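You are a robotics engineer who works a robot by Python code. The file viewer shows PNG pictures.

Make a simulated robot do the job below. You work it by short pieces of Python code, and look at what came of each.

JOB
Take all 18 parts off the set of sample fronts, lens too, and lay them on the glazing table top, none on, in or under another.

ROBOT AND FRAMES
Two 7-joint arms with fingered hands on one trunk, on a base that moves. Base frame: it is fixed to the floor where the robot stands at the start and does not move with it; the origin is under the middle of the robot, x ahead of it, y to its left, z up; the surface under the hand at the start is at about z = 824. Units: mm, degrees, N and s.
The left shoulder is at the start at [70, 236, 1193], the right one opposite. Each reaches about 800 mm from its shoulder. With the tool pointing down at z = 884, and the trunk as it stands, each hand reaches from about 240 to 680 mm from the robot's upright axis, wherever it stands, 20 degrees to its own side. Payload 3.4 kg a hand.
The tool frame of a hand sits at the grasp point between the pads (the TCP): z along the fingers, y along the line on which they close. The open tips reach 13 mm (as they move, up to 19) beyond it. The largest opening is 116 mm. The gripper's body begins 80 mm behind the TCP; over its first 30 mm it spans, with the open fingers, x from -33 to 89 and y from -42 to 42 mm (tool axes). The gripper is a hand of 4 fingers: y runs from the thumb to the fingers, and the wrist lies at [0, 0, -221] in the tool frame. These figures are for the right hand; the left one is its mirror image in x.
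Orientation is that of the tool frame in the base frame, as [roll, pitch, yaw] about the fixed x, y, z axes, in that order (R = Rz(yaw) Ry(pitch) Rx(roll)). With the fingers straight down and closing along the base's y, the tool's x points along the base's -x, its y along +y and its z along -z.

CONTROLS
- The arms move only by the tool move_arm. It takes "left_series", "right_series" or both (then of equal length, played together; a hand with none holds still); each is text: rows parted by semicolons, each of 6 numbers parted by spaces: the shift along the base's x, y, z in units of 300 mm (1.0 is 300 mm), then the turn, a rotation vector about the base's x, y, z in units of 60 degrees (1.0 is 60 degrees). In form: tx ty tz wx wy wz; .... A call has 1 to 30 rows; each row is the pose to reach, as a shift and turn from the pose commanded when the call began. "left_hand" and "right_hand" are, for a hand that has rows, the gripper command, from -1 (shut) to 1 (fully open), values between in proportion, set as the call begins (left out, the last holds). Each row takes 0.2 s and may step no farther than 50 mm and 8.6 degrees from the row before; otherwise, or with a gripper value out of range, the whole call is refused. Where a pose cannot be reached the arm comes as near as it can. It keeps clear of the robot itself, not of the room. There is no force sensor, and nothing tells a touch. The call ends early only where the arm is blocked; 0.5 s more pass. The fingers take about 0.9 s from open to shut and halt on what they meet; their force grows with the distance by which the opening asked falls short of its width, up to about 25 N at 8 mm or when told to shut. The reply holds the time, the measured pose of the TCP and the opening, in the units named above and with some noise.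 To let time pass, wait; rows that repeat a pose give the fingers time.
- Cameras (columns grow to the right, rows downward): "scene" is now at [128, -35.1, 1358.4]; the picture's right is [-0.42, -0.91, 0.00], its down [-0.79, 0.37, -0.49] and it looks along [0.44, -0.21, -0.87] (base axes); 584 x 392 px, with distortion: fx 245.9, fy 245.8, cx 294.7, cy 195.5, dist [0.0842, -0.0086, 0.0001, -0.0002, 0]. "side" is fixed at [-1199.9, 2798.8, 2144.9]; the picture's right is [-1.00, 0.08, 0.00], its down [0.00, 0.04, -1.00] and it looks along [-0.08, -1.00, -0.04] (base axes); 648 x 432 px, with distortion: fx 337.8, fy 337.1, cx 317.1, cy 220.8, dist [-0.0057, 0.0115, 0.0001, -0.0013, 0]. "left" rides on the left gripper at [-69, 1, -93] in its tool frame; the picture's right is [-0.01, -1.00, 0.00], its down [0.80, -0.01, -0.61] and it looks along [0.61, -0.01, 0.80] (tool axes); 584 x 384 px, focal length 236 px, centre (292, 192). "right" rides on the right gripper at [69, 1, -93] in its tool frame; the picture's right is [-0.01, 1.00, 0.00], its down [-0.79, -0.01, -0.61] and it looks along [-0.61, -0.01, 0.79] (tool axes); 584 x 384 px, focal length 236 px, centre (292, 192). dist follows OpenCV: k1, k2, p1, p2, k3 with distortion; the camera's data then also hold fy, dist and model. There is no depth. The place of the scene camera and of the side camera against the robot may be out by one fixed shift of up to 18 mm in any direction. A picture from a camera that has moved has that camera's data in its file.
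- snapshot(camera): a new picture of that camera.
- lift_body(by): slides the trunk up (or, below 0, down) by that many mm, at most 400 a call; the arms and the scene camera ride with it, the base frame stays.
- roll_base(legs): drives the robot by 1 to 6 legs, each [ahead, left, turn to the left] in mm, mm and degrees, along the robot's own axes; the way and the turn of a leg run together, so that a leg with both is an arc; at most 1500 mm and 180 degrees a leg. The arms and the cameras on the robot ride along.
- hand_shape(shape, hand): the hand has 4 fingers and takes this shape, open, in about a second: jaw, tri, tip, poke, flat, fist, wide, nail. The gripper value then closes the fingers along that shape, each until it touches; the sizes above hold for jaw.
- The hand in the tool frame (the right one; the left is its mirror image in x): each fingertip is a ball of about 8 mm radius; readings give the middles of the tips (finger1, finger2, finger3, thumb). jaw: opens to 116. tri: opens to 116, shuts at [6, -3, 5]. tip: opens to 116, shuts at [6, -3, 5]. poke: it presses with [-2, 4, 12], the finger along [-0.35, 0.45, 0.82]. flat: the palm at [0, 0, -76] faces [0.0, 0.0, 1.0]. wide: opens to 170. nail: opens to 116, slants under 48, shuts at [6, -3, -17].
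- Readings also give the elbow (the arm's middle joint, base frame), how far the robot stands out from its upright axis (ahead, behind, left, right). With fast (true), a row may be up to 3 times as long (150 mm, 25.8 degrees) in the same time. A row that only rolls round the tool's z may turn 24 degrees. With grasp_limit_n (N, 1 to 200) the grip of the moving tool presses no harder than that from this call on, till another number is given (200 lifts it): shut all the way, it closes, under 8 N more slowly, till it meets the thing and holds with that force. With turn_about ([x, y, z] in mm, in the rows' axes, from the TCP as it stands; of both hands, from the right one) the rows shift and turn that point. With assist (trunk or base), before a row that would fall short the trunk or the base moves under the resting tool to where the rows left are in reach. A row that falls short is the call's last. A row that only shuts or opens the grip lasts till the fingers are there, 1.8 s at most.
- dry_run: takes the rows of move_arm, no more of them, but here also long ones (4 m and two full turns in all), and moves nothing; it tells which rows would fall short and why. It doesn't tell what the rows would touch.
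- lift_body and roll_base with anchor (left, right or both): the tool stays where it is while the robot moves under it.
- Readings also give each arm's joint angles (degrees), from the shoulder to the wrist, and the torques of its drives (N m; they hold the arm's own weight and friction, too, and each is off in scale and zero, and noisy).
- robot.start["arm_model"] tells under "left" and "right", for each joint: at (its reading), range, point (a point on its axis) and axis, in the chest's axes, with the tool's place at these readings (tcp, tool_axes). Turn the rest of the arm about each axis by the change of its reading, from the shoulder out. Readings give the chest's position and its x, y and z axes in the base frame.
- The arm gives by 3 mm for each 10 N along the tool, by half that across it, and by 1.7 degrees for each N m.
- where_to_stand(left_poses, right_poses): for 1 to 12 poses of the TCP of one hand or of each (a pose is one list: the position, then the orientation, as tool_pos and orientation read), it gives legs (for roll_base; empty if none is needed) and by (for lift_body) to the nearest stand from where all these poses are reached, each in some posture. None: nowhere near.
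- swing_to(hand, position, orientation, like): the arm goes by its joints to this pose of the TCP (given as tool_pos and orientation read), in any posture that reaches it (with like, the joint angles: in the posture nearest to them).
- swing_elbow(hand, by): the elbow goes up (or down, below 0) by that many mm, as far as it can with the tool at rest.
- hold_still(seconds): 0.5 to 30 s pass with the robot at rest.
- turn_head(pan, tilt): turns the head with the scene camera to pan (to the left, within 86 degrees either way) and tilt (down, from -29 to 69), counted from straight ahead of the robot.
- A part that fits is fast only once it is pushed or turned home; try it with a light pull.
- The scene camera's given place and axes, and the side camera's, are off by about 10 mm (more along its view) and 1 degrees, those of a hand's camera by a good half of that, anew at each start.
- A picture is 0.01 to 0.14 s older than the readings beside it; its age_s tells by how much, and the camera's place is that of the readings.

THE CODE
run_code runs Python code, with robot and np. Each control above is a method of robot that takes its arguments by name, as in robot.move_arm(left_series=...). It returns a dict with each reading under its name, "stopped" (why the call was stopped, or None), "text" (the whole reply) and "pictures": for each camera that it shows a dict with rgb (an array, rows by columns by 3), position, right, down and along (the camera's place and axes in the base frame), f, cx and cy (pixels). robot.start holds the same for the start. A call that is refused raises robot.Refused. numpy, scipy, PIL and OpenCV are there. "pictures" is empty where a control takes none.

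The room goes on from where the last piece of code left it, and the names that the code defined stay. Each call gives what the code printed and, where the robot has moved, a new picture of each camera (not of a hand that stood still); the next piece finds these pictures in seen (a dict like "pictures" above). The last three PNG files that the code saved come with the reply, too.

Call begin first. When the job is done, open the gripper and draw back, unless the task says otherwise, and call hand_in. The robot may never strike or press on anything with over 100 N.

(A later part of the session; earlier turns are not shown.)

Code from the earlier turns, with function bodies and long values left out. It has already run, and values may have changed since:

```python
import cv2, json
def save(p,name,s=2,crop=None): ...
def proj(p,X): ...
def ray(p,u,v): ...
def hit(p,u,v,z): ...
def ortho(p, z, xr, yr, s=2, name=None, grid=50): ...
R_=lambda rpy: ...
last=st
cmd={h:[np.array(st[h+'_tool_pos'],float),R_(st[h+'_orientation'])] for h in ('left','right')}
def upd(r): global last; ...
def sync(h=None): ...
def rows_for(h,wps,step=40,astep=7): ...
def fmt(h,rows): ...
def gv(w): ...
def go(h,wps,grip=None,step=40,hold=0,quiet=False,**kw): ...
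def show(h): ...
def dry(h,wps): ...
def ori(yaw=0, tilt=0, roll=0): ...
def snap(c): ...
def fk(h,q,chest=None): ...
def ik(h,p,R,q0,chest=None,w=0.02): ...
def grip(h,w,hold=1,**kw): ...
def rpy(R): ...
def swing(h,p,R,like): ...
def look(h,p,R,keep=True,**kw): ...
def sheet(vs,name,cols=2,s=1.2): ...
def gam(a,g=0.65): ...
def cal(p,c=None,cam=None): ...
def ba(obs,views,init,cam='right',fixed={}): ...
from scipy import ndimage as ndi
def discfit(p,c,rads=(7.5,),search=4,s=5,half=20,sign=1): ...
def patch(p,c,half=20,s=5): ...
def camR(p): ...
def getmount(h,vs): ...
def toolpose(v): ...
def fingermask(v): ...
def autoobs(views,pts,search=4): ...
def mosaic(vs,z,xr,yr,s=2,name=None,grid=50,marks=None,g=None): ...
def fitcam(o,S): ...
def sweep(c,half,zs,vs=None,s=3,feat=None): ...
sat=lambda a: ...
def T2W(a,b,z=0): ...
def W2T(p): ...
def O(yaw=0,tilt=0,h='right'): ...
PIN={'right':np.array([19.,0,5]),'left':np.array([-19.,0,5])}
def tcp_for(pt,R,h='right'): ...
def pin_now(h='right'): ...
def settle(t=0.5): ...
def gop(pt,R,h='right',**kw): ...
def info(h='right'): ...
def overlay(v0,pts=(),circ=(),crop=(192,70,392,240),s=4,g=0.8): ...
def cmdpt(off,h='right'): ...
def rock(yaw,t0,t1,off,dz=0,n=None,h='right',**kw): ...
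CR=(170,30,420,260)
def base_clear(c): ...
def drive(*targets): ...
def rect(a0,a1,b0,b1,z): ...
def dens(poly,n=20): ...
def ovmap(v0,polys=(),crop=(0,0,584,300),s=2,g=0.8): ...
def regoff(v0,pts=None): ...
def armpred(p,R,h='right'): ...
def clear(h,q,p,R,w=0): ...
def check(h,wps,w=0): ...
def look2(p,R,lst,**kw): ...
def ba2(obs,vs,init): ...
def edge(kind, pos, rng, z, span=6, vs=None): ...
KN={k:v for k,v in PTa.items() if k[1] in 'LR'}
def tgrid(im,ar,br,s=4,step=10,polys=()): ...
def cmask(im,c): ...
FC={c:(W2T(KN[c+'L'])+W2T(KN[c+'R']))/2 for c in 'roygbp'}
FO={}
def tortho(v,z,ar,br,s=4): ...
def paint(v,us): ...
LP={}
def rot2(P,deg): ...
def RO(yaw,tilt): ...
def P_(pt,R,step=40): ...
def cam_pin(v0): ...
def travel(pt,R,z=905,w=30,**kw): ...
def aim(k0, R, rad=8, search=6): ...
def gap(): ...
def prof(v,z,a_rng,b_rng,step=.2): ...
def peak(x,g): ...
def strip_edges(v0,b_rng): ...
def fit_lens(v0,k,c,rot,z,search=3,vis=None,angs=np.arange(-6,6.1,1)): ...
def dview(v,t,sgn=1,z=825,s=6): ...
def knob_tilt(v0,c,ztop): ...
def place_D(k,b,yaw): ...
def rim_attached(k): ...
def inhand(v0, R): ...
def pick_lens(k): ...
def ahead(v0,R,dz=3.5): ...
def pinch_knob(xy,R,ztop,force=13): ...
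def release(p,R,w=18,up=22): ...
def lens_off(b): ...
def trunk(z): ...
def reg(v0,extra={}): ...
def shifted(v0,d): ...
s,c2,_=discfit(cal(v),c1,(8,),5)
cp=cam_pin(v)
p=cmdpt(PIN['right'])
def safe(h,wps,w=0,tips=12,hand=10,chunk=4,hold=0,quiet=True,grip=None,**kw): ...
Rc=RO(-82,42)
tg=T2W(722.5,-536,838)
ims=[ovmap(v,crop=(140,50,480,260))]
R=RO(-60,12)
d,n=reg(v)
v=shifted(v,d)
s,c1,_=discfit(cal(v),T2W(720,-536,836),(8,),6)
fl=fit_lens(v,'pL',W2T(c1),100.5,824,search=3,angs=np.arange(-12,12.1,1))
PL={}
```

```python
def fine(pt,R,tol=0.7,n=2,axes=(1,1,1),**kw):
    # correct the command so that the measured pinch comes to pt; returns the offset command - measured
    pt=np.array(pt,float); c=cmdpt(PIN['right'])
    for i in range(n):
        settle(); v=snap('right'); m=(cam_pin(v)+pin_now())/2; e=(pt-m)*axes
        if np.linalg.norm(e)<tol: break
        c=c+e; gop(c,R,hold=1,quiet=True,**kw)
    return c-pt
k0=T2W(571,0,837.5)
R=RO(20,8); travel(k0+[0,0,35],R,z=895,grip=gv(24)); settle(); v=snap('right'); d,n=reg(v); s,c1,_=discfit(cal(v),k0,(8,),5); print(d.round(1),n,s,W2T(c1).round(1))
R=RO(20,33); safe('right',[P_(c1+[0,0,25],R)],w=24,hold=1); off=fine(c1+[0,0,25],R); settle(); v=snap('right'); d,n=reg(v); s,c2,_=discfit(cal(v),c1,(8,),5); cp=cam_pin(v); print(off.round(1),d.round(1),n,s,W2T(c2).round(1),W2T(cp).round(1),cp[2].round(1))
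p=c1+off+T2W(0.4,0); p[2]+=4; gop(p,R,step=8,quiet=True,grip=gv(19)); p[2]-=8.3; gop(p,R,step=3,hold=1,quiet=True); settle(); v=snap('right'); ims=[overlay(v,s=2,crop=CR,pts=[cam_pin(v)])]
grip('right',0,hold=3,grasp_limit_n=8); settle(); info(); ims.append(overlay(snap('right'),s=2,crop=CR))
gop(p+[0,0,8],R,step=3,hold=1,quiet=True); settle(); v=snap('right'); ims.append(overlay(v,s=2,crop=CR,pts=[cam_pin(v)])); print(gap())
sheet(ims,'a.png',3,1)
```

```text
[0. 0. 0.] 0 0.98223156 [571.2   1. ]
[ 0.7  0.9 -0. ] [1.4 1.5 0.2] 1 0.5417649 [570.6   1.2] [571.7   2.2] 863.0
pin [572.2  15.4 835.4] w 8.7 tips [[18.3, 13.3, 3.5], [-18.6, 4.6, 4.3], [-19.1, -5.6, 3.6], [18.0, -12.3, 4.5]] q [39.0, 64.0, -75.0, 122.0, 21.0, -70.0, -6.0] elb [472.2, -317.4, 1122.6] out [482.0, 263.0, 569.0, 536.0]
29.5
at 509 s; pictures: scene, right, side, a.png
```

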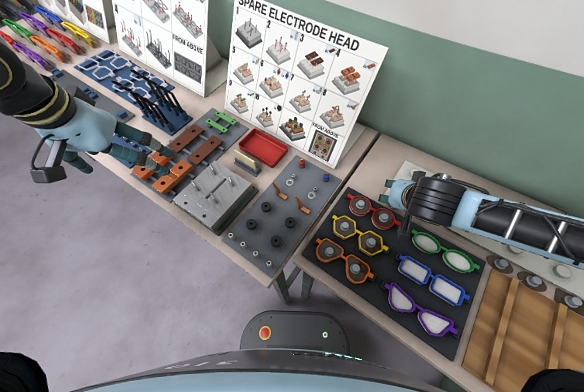

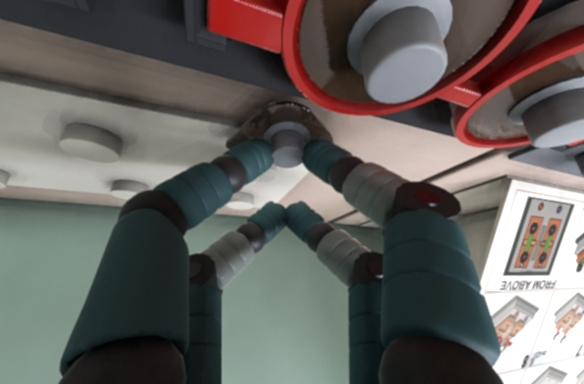

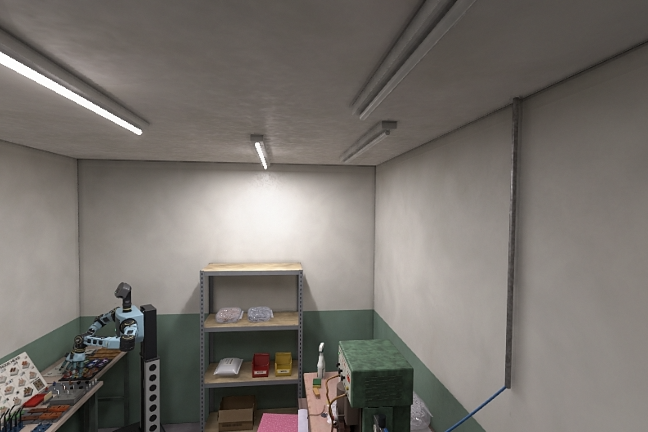

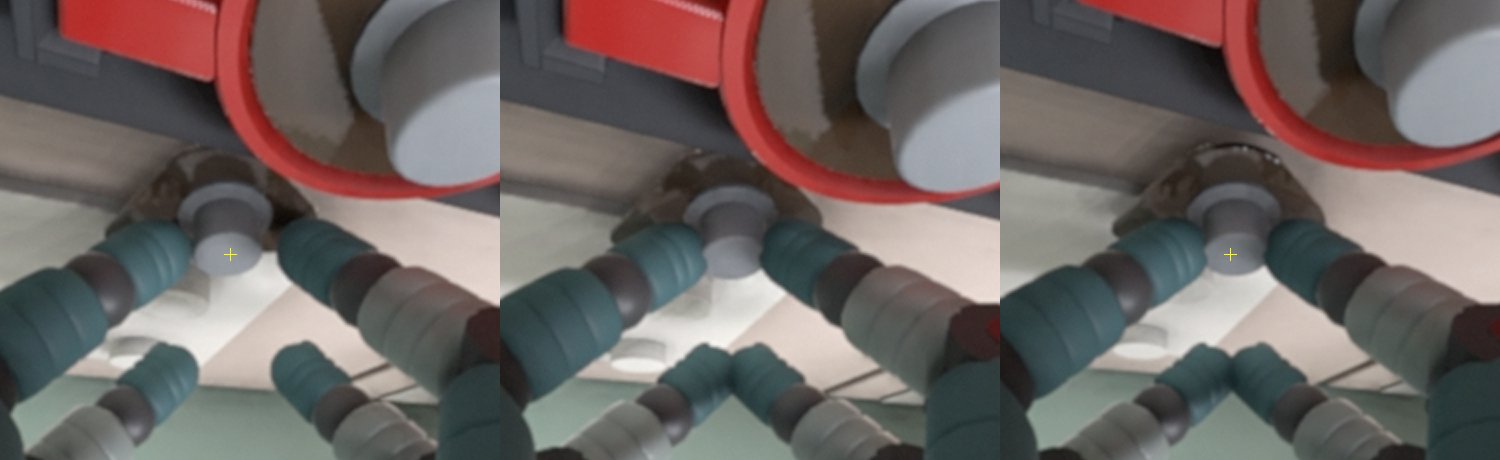

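```python
R=RO(8,25)
safe('right',[P_(p+[0,0,18],cmd['right'][1],6),P_(T2W(600,60,858),RO(12,28),15),P_(T2W(660,80,845),R,15)],hold=1)
off=fine(T2W(660,80,841),R); p=T2W(660,80,833.2)+off; gop(p,R,step=2.5,hold=1,quiet=True); release(p,R,21,30)
R1=RO(8,8); gop(p+[0,0,35],R1,hold=1,quiet=True); settle(); v=snap('right'); d,n=reg(v); s,c1,_=discfit(cal(v),T2W(660,80,836),(8,),6); print(d.round(1),n,s,W2T(c1).round(1),W2T(cam_pin(v)).round(1))
fl=fit_lens(v,'pR',W2T(c1),-12,824,search=3,angs=np.arange(-10,10.1,1)); print(fl)
R=RO(8+fl[2]+12,25); gop(c1+[0,0,15],R,hold=1,quiet=True,grip=gv(20)); off=fine(c1+[0,0,8],R); p=c1+off; p[2]-=4.8; gop(p,R,step=3,hold=1,quiet=True); settle(); v=snap('right'); print(cam_pin(v)-c1); ims=[overlay(v,s=2,crop=CR,pts=[cam_pin(v)])]
grip('right',0,hold=3,grasp_limit_n=9); settle(); info()
gop(p+[0,0,8],R,step=3,hold=1,quiet=True); settle(); v=snap('right'); ims.append(overlay(v,s=2,crop=CR,pts=[cam_pin(v)])); print(gap())
sheet(ims,'a.png',3,1)
```

```text
[0. 0. 0.] 0 0.98150843 [659.8  80.4] [661.4  79.6]
(0.8010331696207407, array([660.00983257,  80.20476703]), np.float64(-17.0))
[-0.60944604 -1.1117716  -2.24251152]
pin [657.6  93.7 832.1] w 5.3 tips [[19.2, 16.3, 4.8], [-19.2, 5.4, 4.2], [-18.5, -7.3, 3.3], [17.9, -11.0, 5.9]] q [50.0, 40.0, -69.0, 87.0, 36.0, -77.0, -11.0] elb [499.9, -201.2, 1100.2] out [603.0, 263.0, 569.0, 463.0]
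27.0
at 531 s; pictures: scene, right, side, a.png
```

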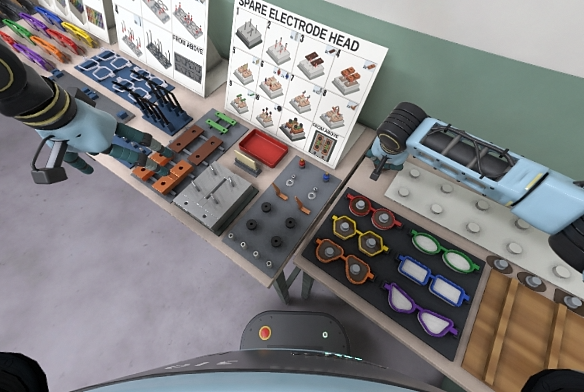

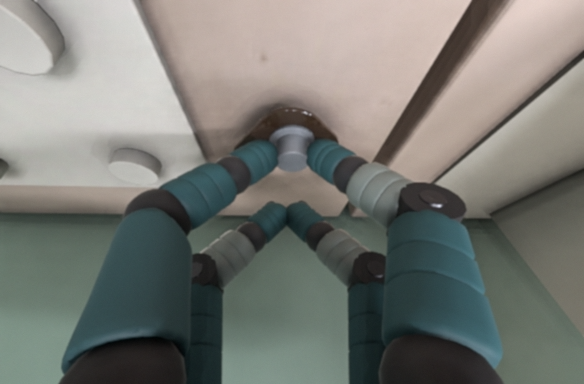

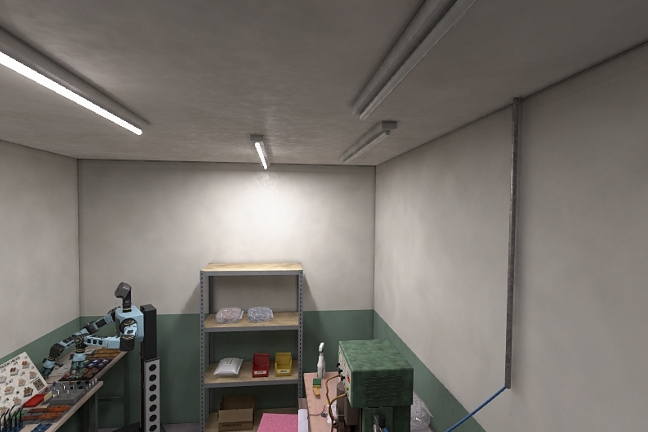

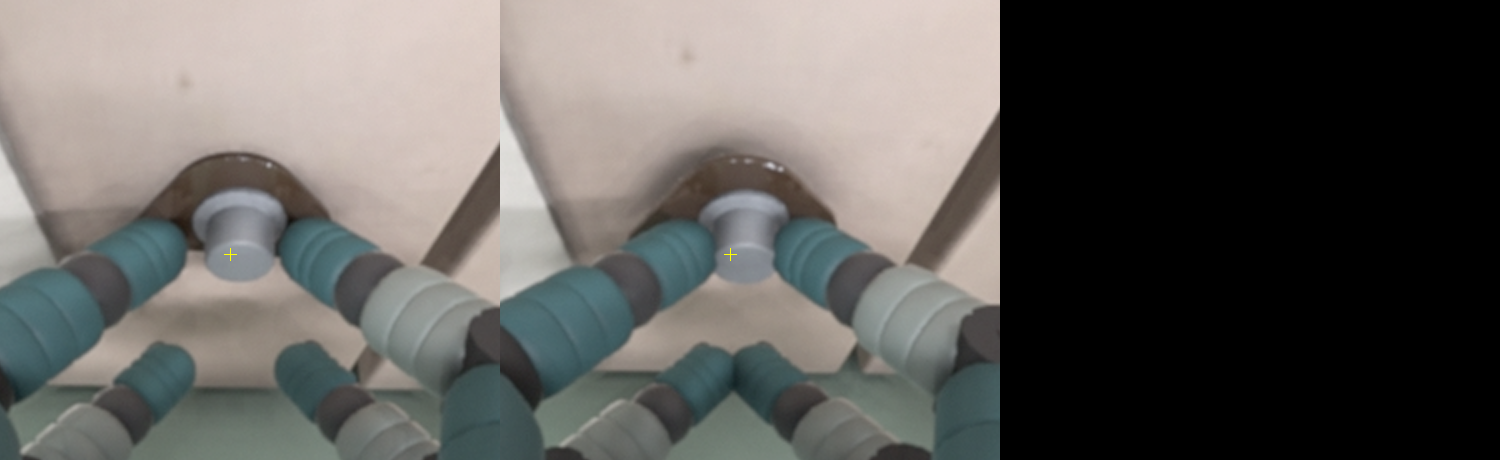

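```python
Rc=RO(-82,25); tg=T2W(718.5,-504,833)
safe('right',[P_(p+[0,0,45],cmd['right'][1],15),P_(T2W(660,-100,880),RO(-20,25)),P_(T2W(680,-330,880),RO(-60,25)),P_(T2W(708,-485,870),Rc),P_(tg+[0,0,12],Rc,10)],hand=5,hold=1)
off=fine(tg+[0,0,10],Rc); v=snap('right'); ims=[ovmap(v,crop=(140,50,480,260))]; print(off.round(1))
p=tg+off+[0,0,-1]; gop(p,Rc,step=2.5,hold=1,quiet=True); settle(); v=snap('right'); print(W2T(cam_pin(v)).round(1),cam_pin(v)[2].round(1)); ims.append(ovmap(v,crop=(140,50,480,260)))
release(p,Rc,21,25)
R=RO(-65,12); safe('right',[P_(T2W(700,-480,890),R)],w=20,hold=1,hand=5); grip('right',50,hold=2); settle(); v=snap('right'); d,n=reg(v); v=shifted(v,d); print(d.round(1),n)
for k,c0,ro in (('pR',(722,-505),-102),('pL',(720,-541),100)):
    s,c1,_=discfit(cal(v),T2W(*c0,836),(8,),6); fl=fit_lens(v,k,W2T(c1),ro,824,search=3,angs=np.arange(-12,12.1,1)); print(s,W2T(c1).round(1),fl); PL[k]=rot2(LP[k],fl[2])+fl[1]; print(PL[k].min(0).round(1),PL[k].max(0).round(1))
sheet(ims,'a.png',2,1); save(tgrid(tortho(cal(v),823,(670,790),(-580,-450),5),(670,790),(-580,-450),5,polys=PL.values()),'b.png',1)
```

```text
Traceback (most recent call last):
  File "code64", line 3, in <module>
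    safe('right',[P_(p+[0,0,45],cmd['right'][1],15),P_(T2W(660,-100,880),RO(-20,25)),P_(T2W(680,-330,880),RO(-60,25)),P_(T2W(708,-485,870),Rc),P_(tg+[0,0,12],Rc,10)],hand=5,hold=1)
    ~~~~^^^^^^^^^^^^^^^^^^^^^^^^^^^^^^^^^^^^^^^^^^^^^^^^^^^^^^^^^^^^^^^^^^^^^^^^^^^^^^^^^^^^^^^^^^^^^^^^^^^^^^^^^^^^^^^^^^^^^^^^^^^^^^^^^^^^^^^^^^^^^^^^^^^^^^^^^^^^^^^^^^^^^^^^^^^^
  File "code60", line 5, in safe
    assert ok(m,e),(m,e,q)
           ~~^^^^^
AssertionError: ({'elbow': 99, 'wrist': 14, 'tips': 29, 'hand': 5, 'elbz': 182, 'camz': 68}, 0.0, [35.0, 83.0, -67.0, 52.0, 78.0, -60.0, 3.0])
at 531 s; pictures: none, as the robot has not moved
```

```python
Rc=RO(-82,25); tg=T2W(716.5,-504,833)
safe('right',[P_(p+[0,0,45],cmd['right'][1],15),P_(T2W(660,-100,880),RO(-20,25)),P_(T2W(680,-330,880),RO(-60,25)),P_(T2W(706,-485,870),Rc),P_(tg+[0,0,12],Rc,10)],hand=5,hold=1)
off=fine(tg+[0,0,10],Rc); v=snap('right'); ims=[ovmap(v,crop=(140,50,480,260))]; print(off.round(1))
p=tg+off+[0,0,-1]; gop(p,Rc,step=2.5,hold=1,quiet=True); settle(); v=snap('right'); print(W2T(cam_pin(v)).round(1),cam_pin(v)[2].round(1)); ims.append(ovmap(v,crop=(140,50,480,260)))
release(p,Rc,21,25)
R=RO(-65,12); safe('right',[P_(T2W(700,-480,890),R)],w=20,hold=1,hand=4); grip('right',50,hold=2); settle(); v=snap('right'); d,n=reg(v); v=shifted(v,d); print(d.round(1),n)
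for k,c0,ro in (('pR',(720,-505),-102),('pL',(720,-541),100)):
    s,c1,_=discfit(cal(v),T2W(*c0,836),(8,),6); fl=fit_lens(v,k,W2T(c1),ro,824,search=3,angs=np.arange(-12,12.1,1)); print(s,W2T(c1).round(1),fl); PL[k]=rot2(LP[k],fl[2])+fl[1]; print(PL[k].min(0).round(1),PL[k].max(0).round(1))
sheet(ims,'a.png',2,1); save(tgrid(tortho(cal(v),823,(670,790),(-580,-450),5),(670,790),(-580,-450),5,polys=PL.values()),'b.png',1)
```

```text
[-0.4  1.2  0.2]
[ 715.9 -503.6] 834.4
[0. 0. 0.] 0
0.8300795 [ 718.8 -503.8] (0.7446101826239265, array([ 718.02967683, -503.9710396 ]), np.float64(-100.0))
[ 690.3 -518.5] [ 742.1 -484.6]
0.9628134 [ 720.  -540.4] (0.6052456273456018, array([ 720.41465931, -540.00017911]), np.float64(99.0))
[ 692.7 -559.2] [ 744.4 -524.8]
at 551 s; pictures: scene, right, side, a.png, b.png
```

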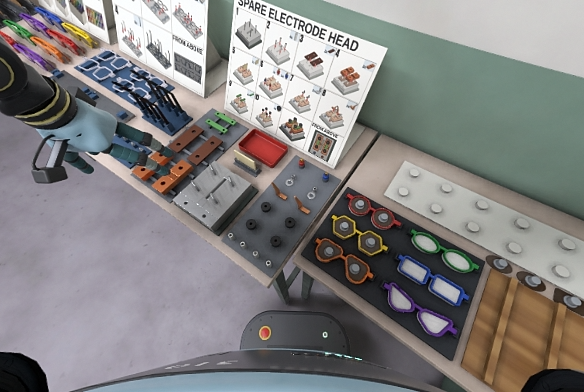

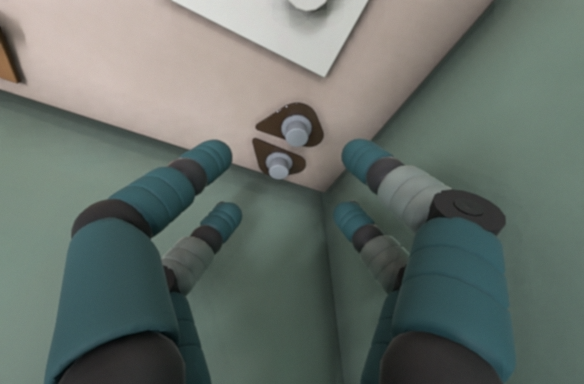

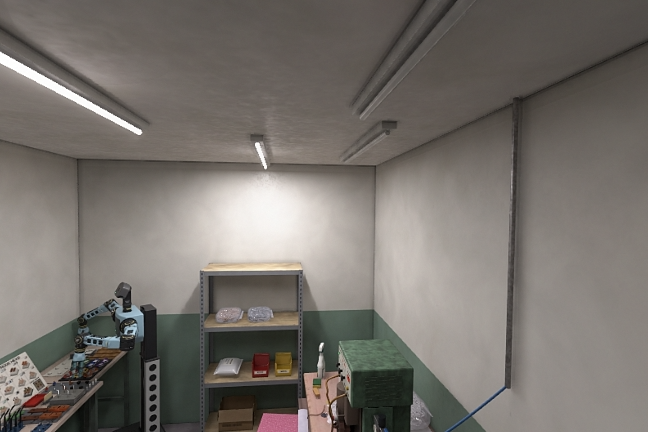

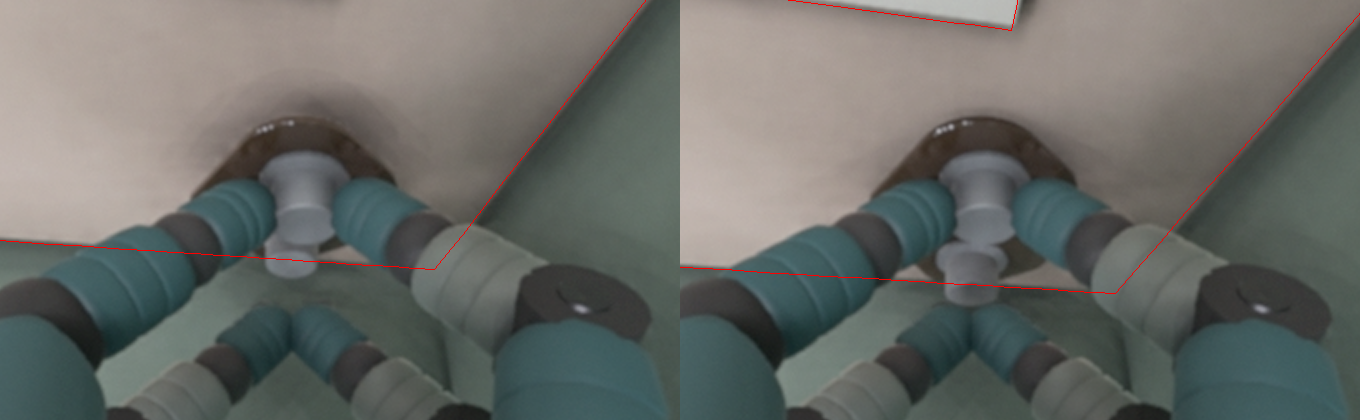

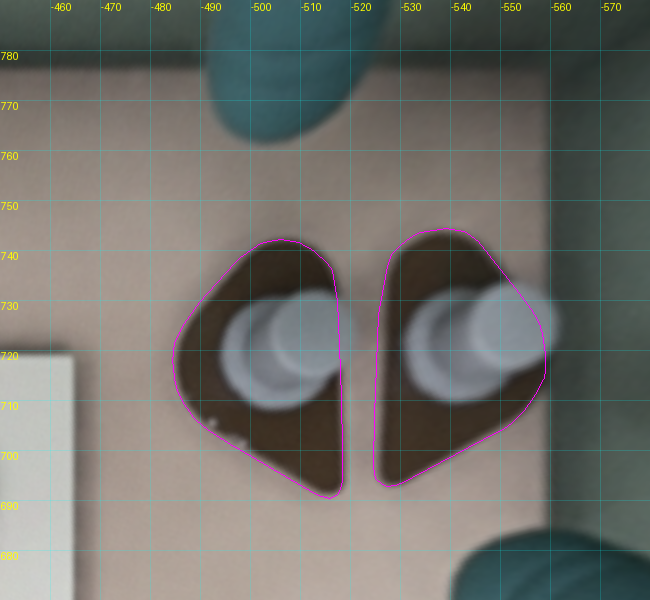

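```python
def front_mask(c,s=4):
    m=np.zeros((70*s,170*s),np.uint8); px=lambda P:np.c_[(85-P[:,1])*s,(35-P[:,0])*s].round().astype(np.int32)
    cv2.fillPoly(m,[px(FO[c][0])],1)
    for sd in 'LR': cv2.fillPoly(m,[px(LP[c+sd]+W2T(KN[c+sd])-FC[c])],0)
    return m
FP={}
for c in 'roygbp':
    m=front_mask(c); i,j=np.nonzero(m[::2,::2]); FP[c]=np.c_[35-i/2,85-j/2]; print(c,'com',FP[c].mean(0).round(1),end=' ')
def fit_front(v0,c,cen,rot,z,search=5,angs=np.arange(-4,4.1,.5)):
    v=cal(v0); s=2;H=95; im=tortho(v,z,(cen[0]-H,cen[0]+H),(cen[1]-H,cen[1]+H),s); m=ndi.gaussian_filter(cmask(im,c).astype(np.float32),1.5)
    P=FP[c][::5]; dd=np.arange(-search,search+.01,.5); DA,DB=np.meshgrid(dd,dd,indexing='ij'); best=(-1,)
    for t in angs:
        Q=rot2(P,rot+t); sc=ndi.map_coordinates(m,[(H-Q[:,0][None,None]-DA[...,None])*s,(H-Q[:,1][None,None]-DB[...,None])*s],order=1).mean(-1); j=np.unravel_index(sc.argmax(),sc.shape)
        if sc[j]>best[0]: best=(round(float(sc[j]),2),np.array([cen[0]+DA[j],cen[1]+DB[j]]),float(rot+t))
    return best
R=RO(0,5); c='g'
travel(T2W(FC[c][0]+15,FC[c][1],900),R,z=900,grip=gv(26),hand=4)
trunk(1320); travel(T2W(FC[c][0]+25,FC[c][1],890),R,z=890); settle(); v=snap('right'); ff=fit_front(v,c,FC[c],0,842); print(ff,FC[c],reg(v))
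R=RO(0,25); pt=T2W(*ff[1],846); safe('right',[P_(pt+[0,0,14],R,15)],hold=1); off=fine(pt+[0,0,14],R); v=snap('right'); print(off,fit_front(v,c,FC[c],0,842),W2T(cam_pin(v)).round(1)); info()
CF=(110,40,470,240); ims=[overlay(v,s=2,crop=CF)]
gop(pt+off+[0,0,1],R,step=3,hold=1,quiet=True); settle(); v=snap('right'); ims.append(overlay(v,s=2,crop=CF)); print(cam_pin(v).round(1),last['right_joint torques'],last['right_fingertips'])
sheet(ims,'a.png',2,1)
```

```text
r com [ 2.6 -0.4] o com [ 4.3 -0.5] y com [ 0.9 -1.6] g com [ 1.8 -3.2] b com [0.3 5.9] p com [ 2.8 -1.1] chest [67.8, -26.1, 1317.5] pin [ 528.8 -120.9  983.1]
(0.85, array([ 509.98497133, -133.58273602]), 0.0) [ 509.48497133 -133.58273602] (array([ 2.43667649, -1.13505629, -2.26690644]), 2)
[-0.32406563  1.0827567  -0.00330008] (0.79, array([ 508.48497133, -133.08273602]), 0.0) [ 509.  -133.8]
pin [ 513.3 -120.8  859.4] w 26.4 tips [[20.5, 21.4, 5.3], [-19.4, 21.1, 4.9], [-18.4, -21.4, 4.9], [18.1, -20.7, 4.2]] q [15.0, 78.0, -68.0, 128.0, 15.0, -65.0, 16.0] elb [437.3, -376.3, 1242.1] out [439.0, 263.0, 568.0, 566.0]
[ 512.1 -120.5  847.2] [3.24, 5.6, 2.51, 3.02, -0.07, -0.07, 0.12] [[18.8, 20.8, 3.8], [-19.4, 21.1, 4.9], [-18.4, -21.4, 4.9], [18.1, -20.7, 4.2]]
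at 564 s; pictures: scene, right, left, side, a.png
```

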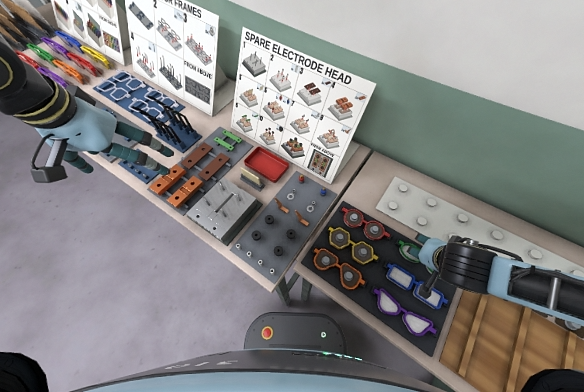

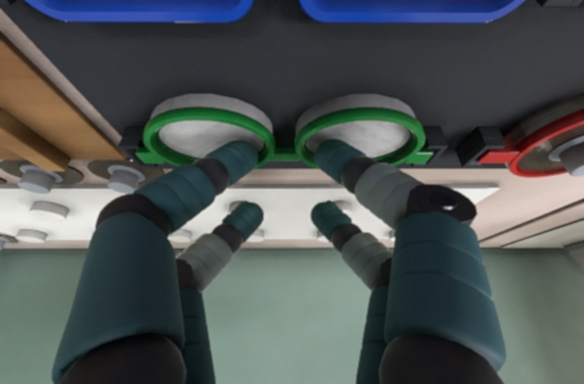

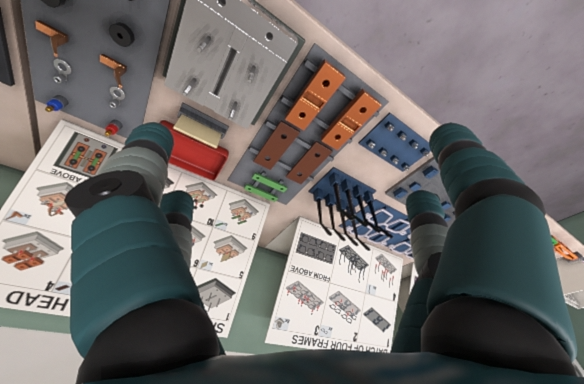

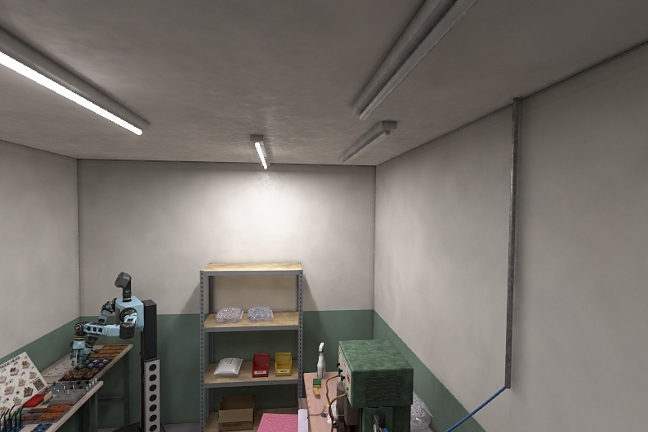

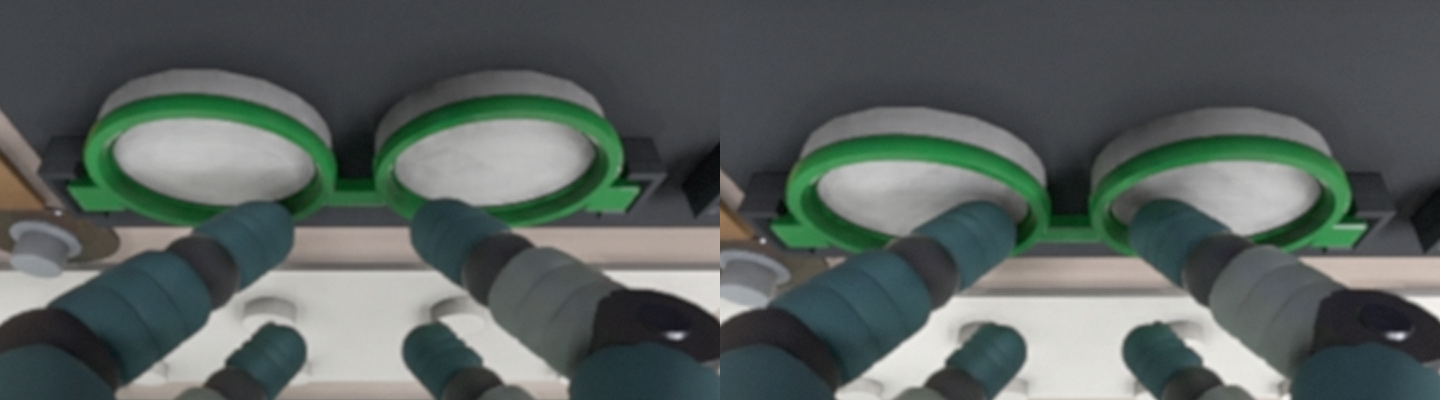

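```python
p=pt+off+[0,0,-1.2]; gop(p,R,step=2,hold=1,quiet=True); settle(); print(pin_now().round(1),last['right_joint torques'],last['right_fingertips'])
grip('right',0,hold=3,grasp_limit_n=6); settle(); v=snap('right'); ims=[overlay(v,s=2,crop=CF)]; print(gap(),pin_now().round(1),last['right_fingertips'])
gop(p+[0,0,5],R,step=2,hold=1,quiet=True); settle(); v=snap('right'); ims.append(overlay(v,s=2,crop=CF)); print(gap())
gop(p+[0,0,14],R,step=3,hold=1,quiet=True); settle(); v=snap('right'); ims.append(overlay(v,s=2,crop=CF)); print(gap(),last['right_fingertips'])
sheet(ims,'a.png',2,1)
```

```text
[ 511.3 -120.2  849.4] [2.56, 4.16, 1.16, 2.3, 0.57, 0.19, 0.2] [[19.2, 20.8, 3.0], [-19.4, 21.1, 4.9], [-18.4, -21.4, 4.9], [19.3, -20.7, 4.2]]
20.1 [ 511.8 -119.   848.7] [[18.6, 8.6, 4.2], [-18.8, 5.9, 5.2], [-18.8, -7.2, 5.0], [18.2, -11.5, 3.7]]
17.8
16.9 [[19.7, 6.0, 3.0], [-18.8, 5.9, 5.2], [-18.8, -7.2, 5.0], [19.1, -10.9, 3.4]]
at 571 s; pictures: scene, right, side, a.png
```

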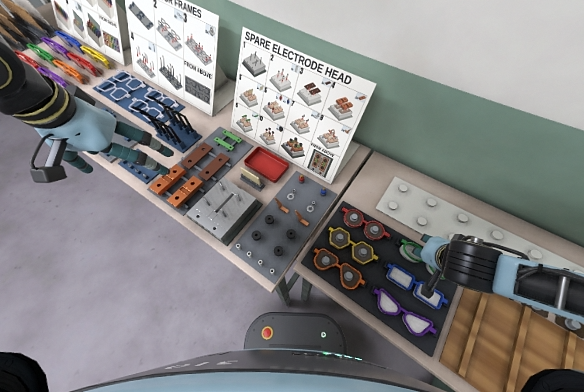

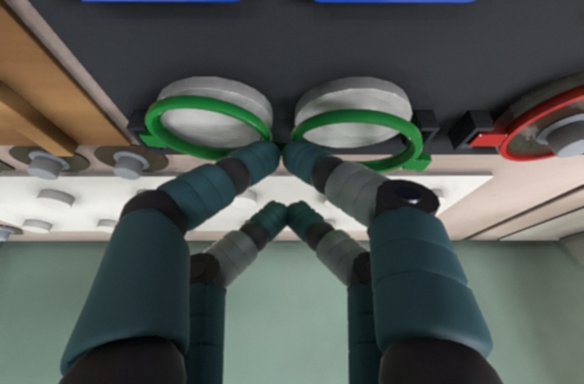

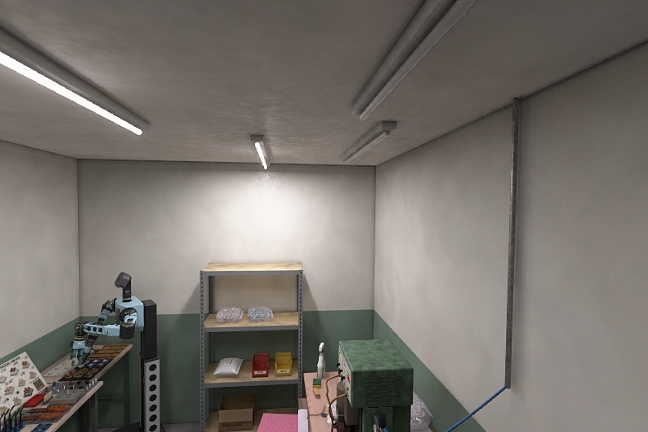

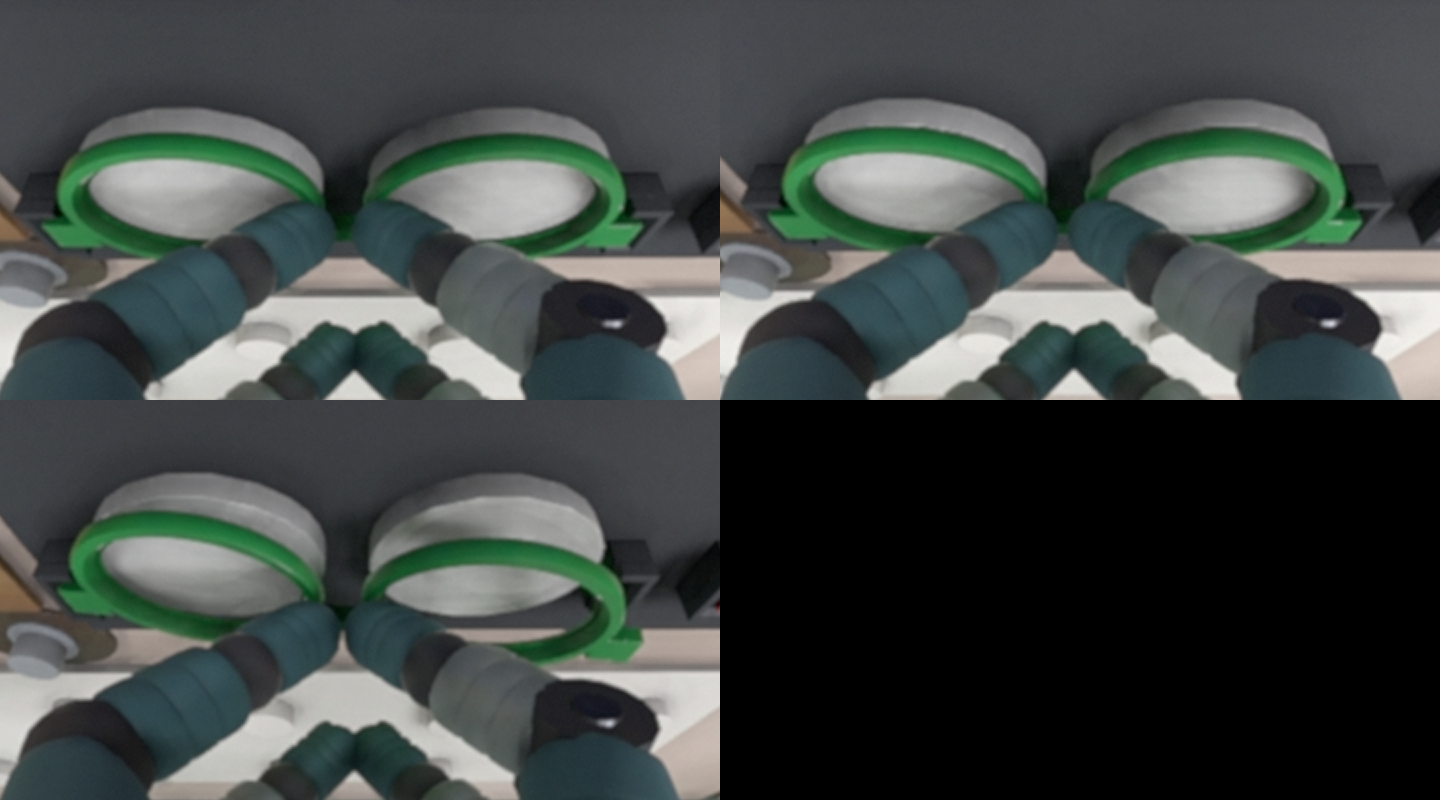

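```python
gop(p+[0,0,4],R,step=2,hold=1,quiet=True); settle(); v=snap('right'); ims=[overlay(v,s=2,crop=CF)]
gop(p+[0,0,2.5],R,step=2,hold=1,quiet=True); grip('right',26,hold=3); gop(p+[0,0,30],R,step=6,hold=1,quiet=True); settle(); v=snap('right'); ims.append(overlay(v,s=2,crop=CF)); print(fit_front(v,'g',FC['g'],0,842))
gop(p+[0,0,70],R,quiet=True); r=upd(robot.hand_shape(shape='nail',hand='right'))
for w in (40,30,22,16):
    grip('right',w,hold=3); settle(); print(w,last['right_grip_width'],last['right_fingertips'])
    if w in (30,16): ims.append(overlay(snap('right'),s=2,crop=(110,90,470,290)))
sheet(ims,'a.png',2,1)
```

```text
(0.92, array([ 509.48497133, -133.58273602]), 0.0)
40 39.0 [[18.8, 26.3, -15.8], [-18.0, 25.7, -15.4], [-19.1, -26.2, -15.6], [19.2, -26.4, -16.8]]
30 30.1 [[18.3, 23.8, -18.3], [-19.8, 23.5, -17.9], [-18.9, -23.4, -18.0], [19.0, -23.2, -17.2]]
22 21.5 [[18.3, 19.4, -16.3], [-18.8, 18.4, -17.1], [-18.9, -19.5, -17.8], [19.8, -19.5, -17.6]]
16 15.5 [[19.2, 15.7, -16.6], [-18.3, 15.2, -17.7], [-19.3, -15.2, -16.9], [18.8, -15.9, -17.1]]
at 586 s; pictures: scene, right, side, a.png
```

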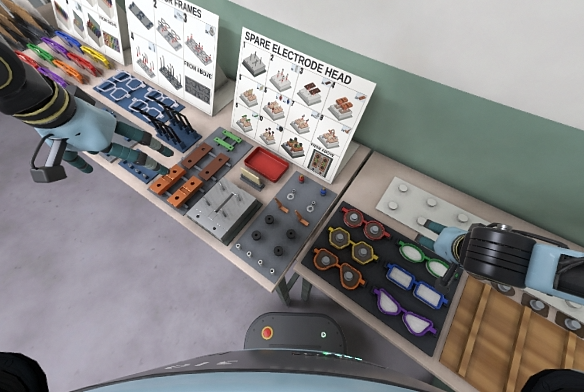

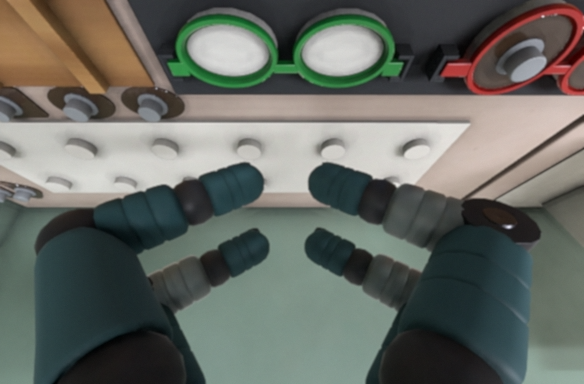

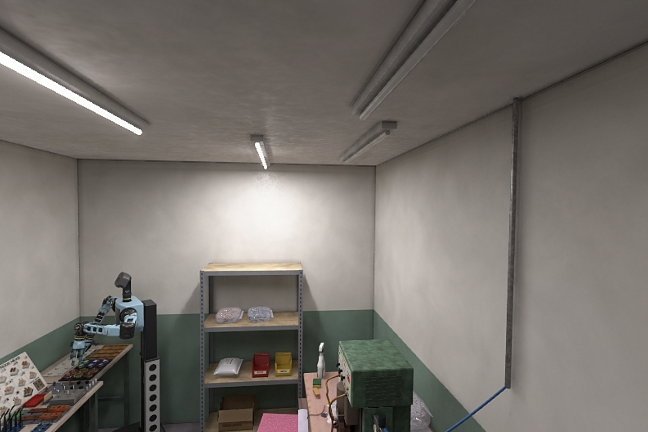

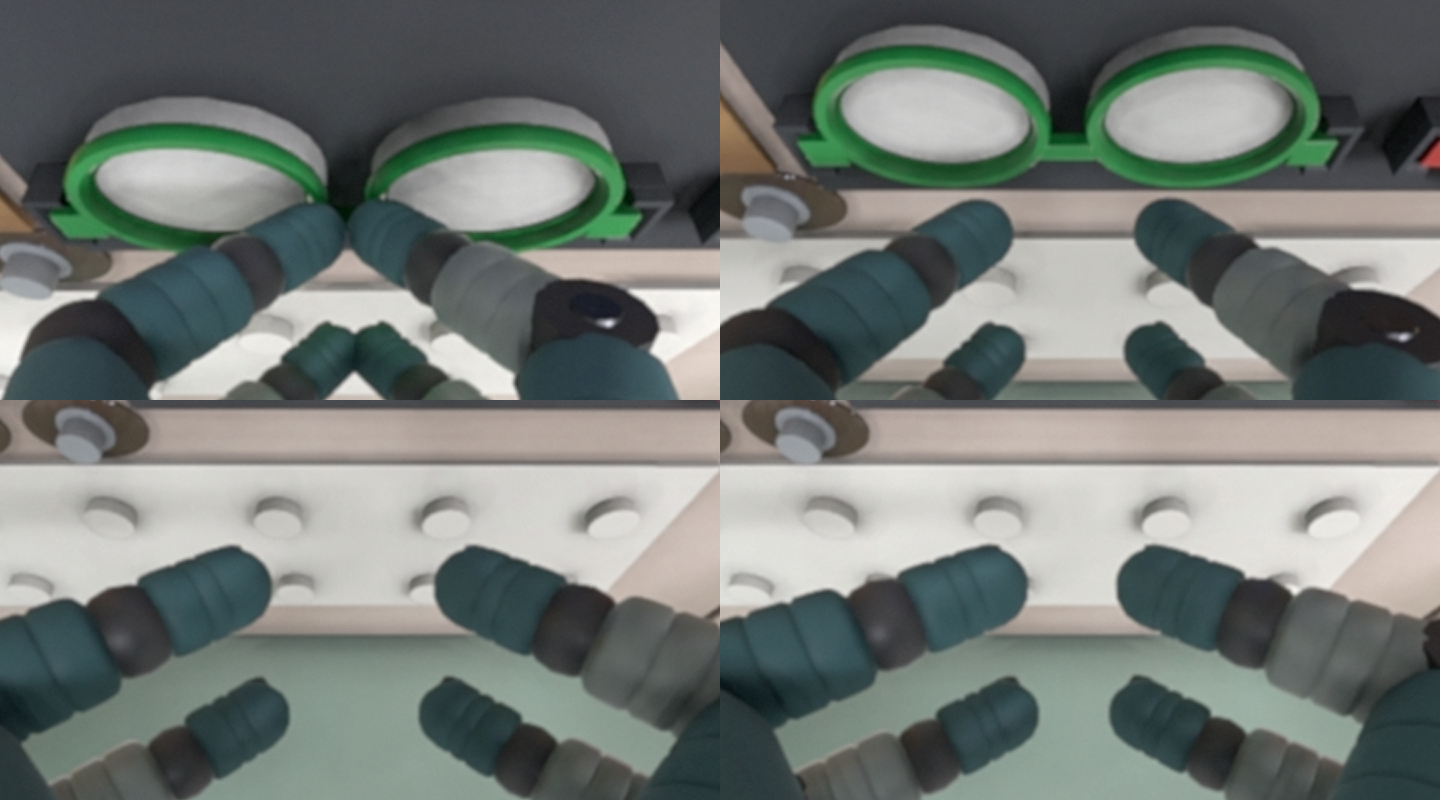

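```python
settle(); print(last['right_shape'], last['right_tool_pos'], (cmd['right'][0]-np.array(last['right_tool_pos'])).round(1))
PINJ=np.array([19.,-1.3,5]); PINN=np.array([19.,-1.3,-17.5])
PIN['right']=PINN
R=RO(0,6); pt=T2W(509.5,-133.6,848)
safe('right',[P_(pt+[0,0,40],R),P_(pt+[0,0,10],R,10)],hold=1,grip=gv(28)); off=fine(pt+[0,0,8],R); v=snap('right'); ff=fit_front(v,'g',FC['g'],0,842); print(off.round(1),ff,W2T(cam_pin(v)).round(1))
CN=(90,70,490,270); ims=[overlay(v,s=2,crop=CN)]
for z in (3,1.5,0,-1.5):
    gop(pt+off+[0,0,z],R,step=3,hold=1,quiet=True); settle(); v=snap('right'); print(848+z,cam_pin(v)[2].round(1),pin_now()[2].round(1),last['right_joint torques'],last['right_fingertips'][0],last['right_fingertips'][3])
ims.append(overlay(v,s=2,crop=CN)); sheet(ims,'a.png',2,1)
```

```text
nail [528.1, -119.1, 926.8] [-0.3  0.8  0.6]
[-0.5  0.9 -1.8] (0.67, array([ 507.98497133, -134.08273602]), 0.5) [ 508.9 -133.7]
851 850.7 849.8 [5.35, 5.95, 3.69, 2.5, 0.04, 0.02, 0.12] [19.1, 21.9, -16.5] [20.0, -22.2, -16.9]
849.5 849.0 847.6 [5.03, 5.89, 3.79, 2.66, 0.06, -0.01, 0.11] [19.1, 21.9, -16.5] [20.0, -22.2, -16.9]
848 848.5 848.8 [4.48, 5.34, 2.97, 2.23, 0.12, 0.04, 0.09] [19.1, 23.0, -18.0] [20.0, -22.2, -16.9]
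846.5 848.0 847.4 [3.86, 5.43, 2.42, 2.24, 0.23, 0.04, 0.1] [19.1, 23.0, -18.0] [18.3, -21.9, -18.5]
at 595 s; pictures: scene, right, side, a.png
```

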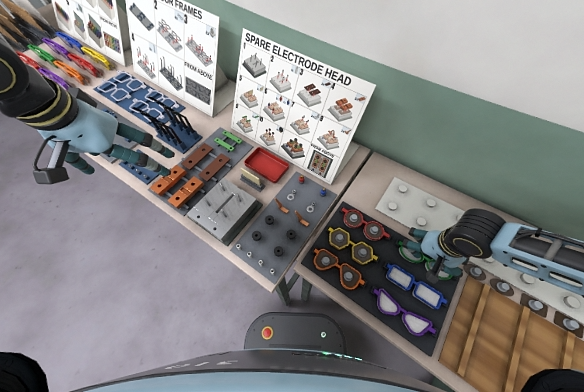

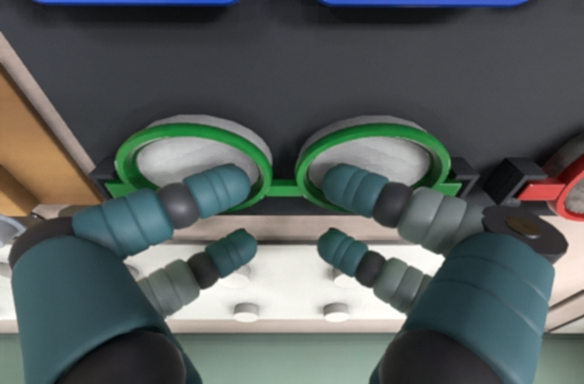

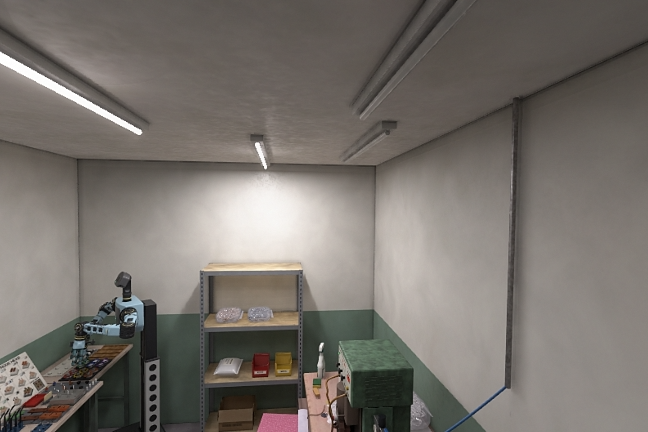

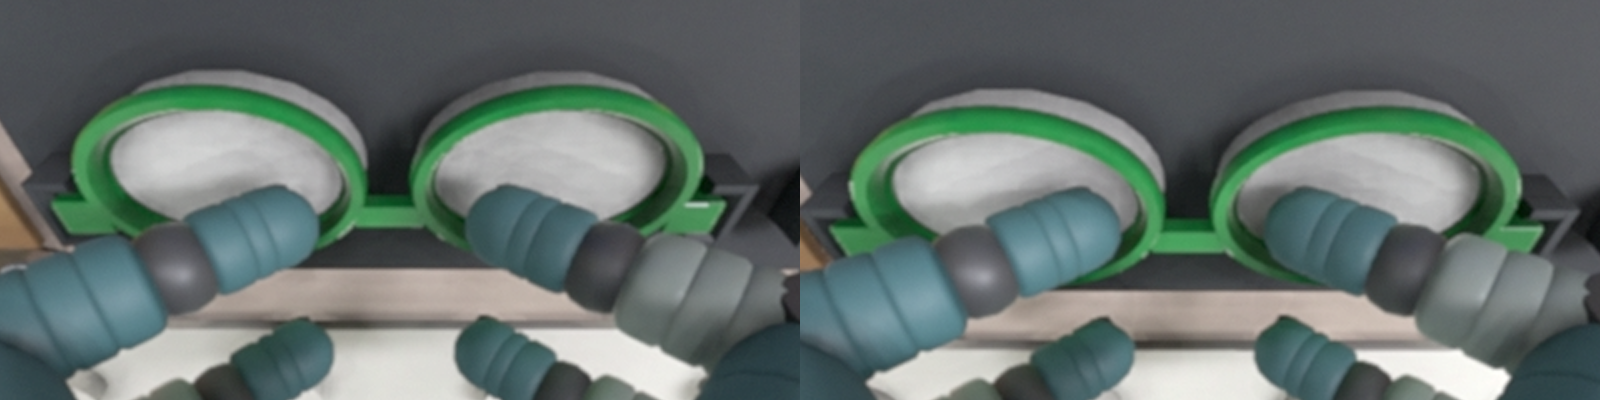

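```python
p=pt+off+[0,0,-0.5]; gop(p,R,hold=1,quiet=True)
grip('right',0,hold=4,grasp_limit_n=3); settle(); v=snap('right'); ims=[overlay(v,s=2,crop=CN)]; print(gap(),pin_now().round(1),last['right_fingertips'])
gop(p+[0,0,7],R,step=3,hold=1,quiet=True); settle(); v=snap('right'); ims.append(overlay(v,s=2,crop=CN)); print(gap(),last['right_fingertips'])
settle(4); v=snap('right'); ims.append(overlay(v,s=2,crop=CN)); print(gap(),last['right_fingertips'])
sheet(ims,'a.png',2,1)
```

```text
28.7 [ 511.9 -120.2  846.6] [[19.0, 13.6, -18.0], [-19.4, 7.4, -17.7], [-19.4, -6.8, -17.4], [17.9, -15.1, -17.3]]
16.0 [[18.3, 6.8, -19.4], [-18.8, 5.8, -15.8], [-19.2, -6.3, -15.7], [19.2, -9.2, -19.2]]
16.0 [[18.3, 6.8, -19.4], [-18.8, 5.8, -15.8], [-19.2, -6.3, -15.7], [19.2, -9.2, -19.2]]
at 604 s; pictures: scene, right, side, a.png
```

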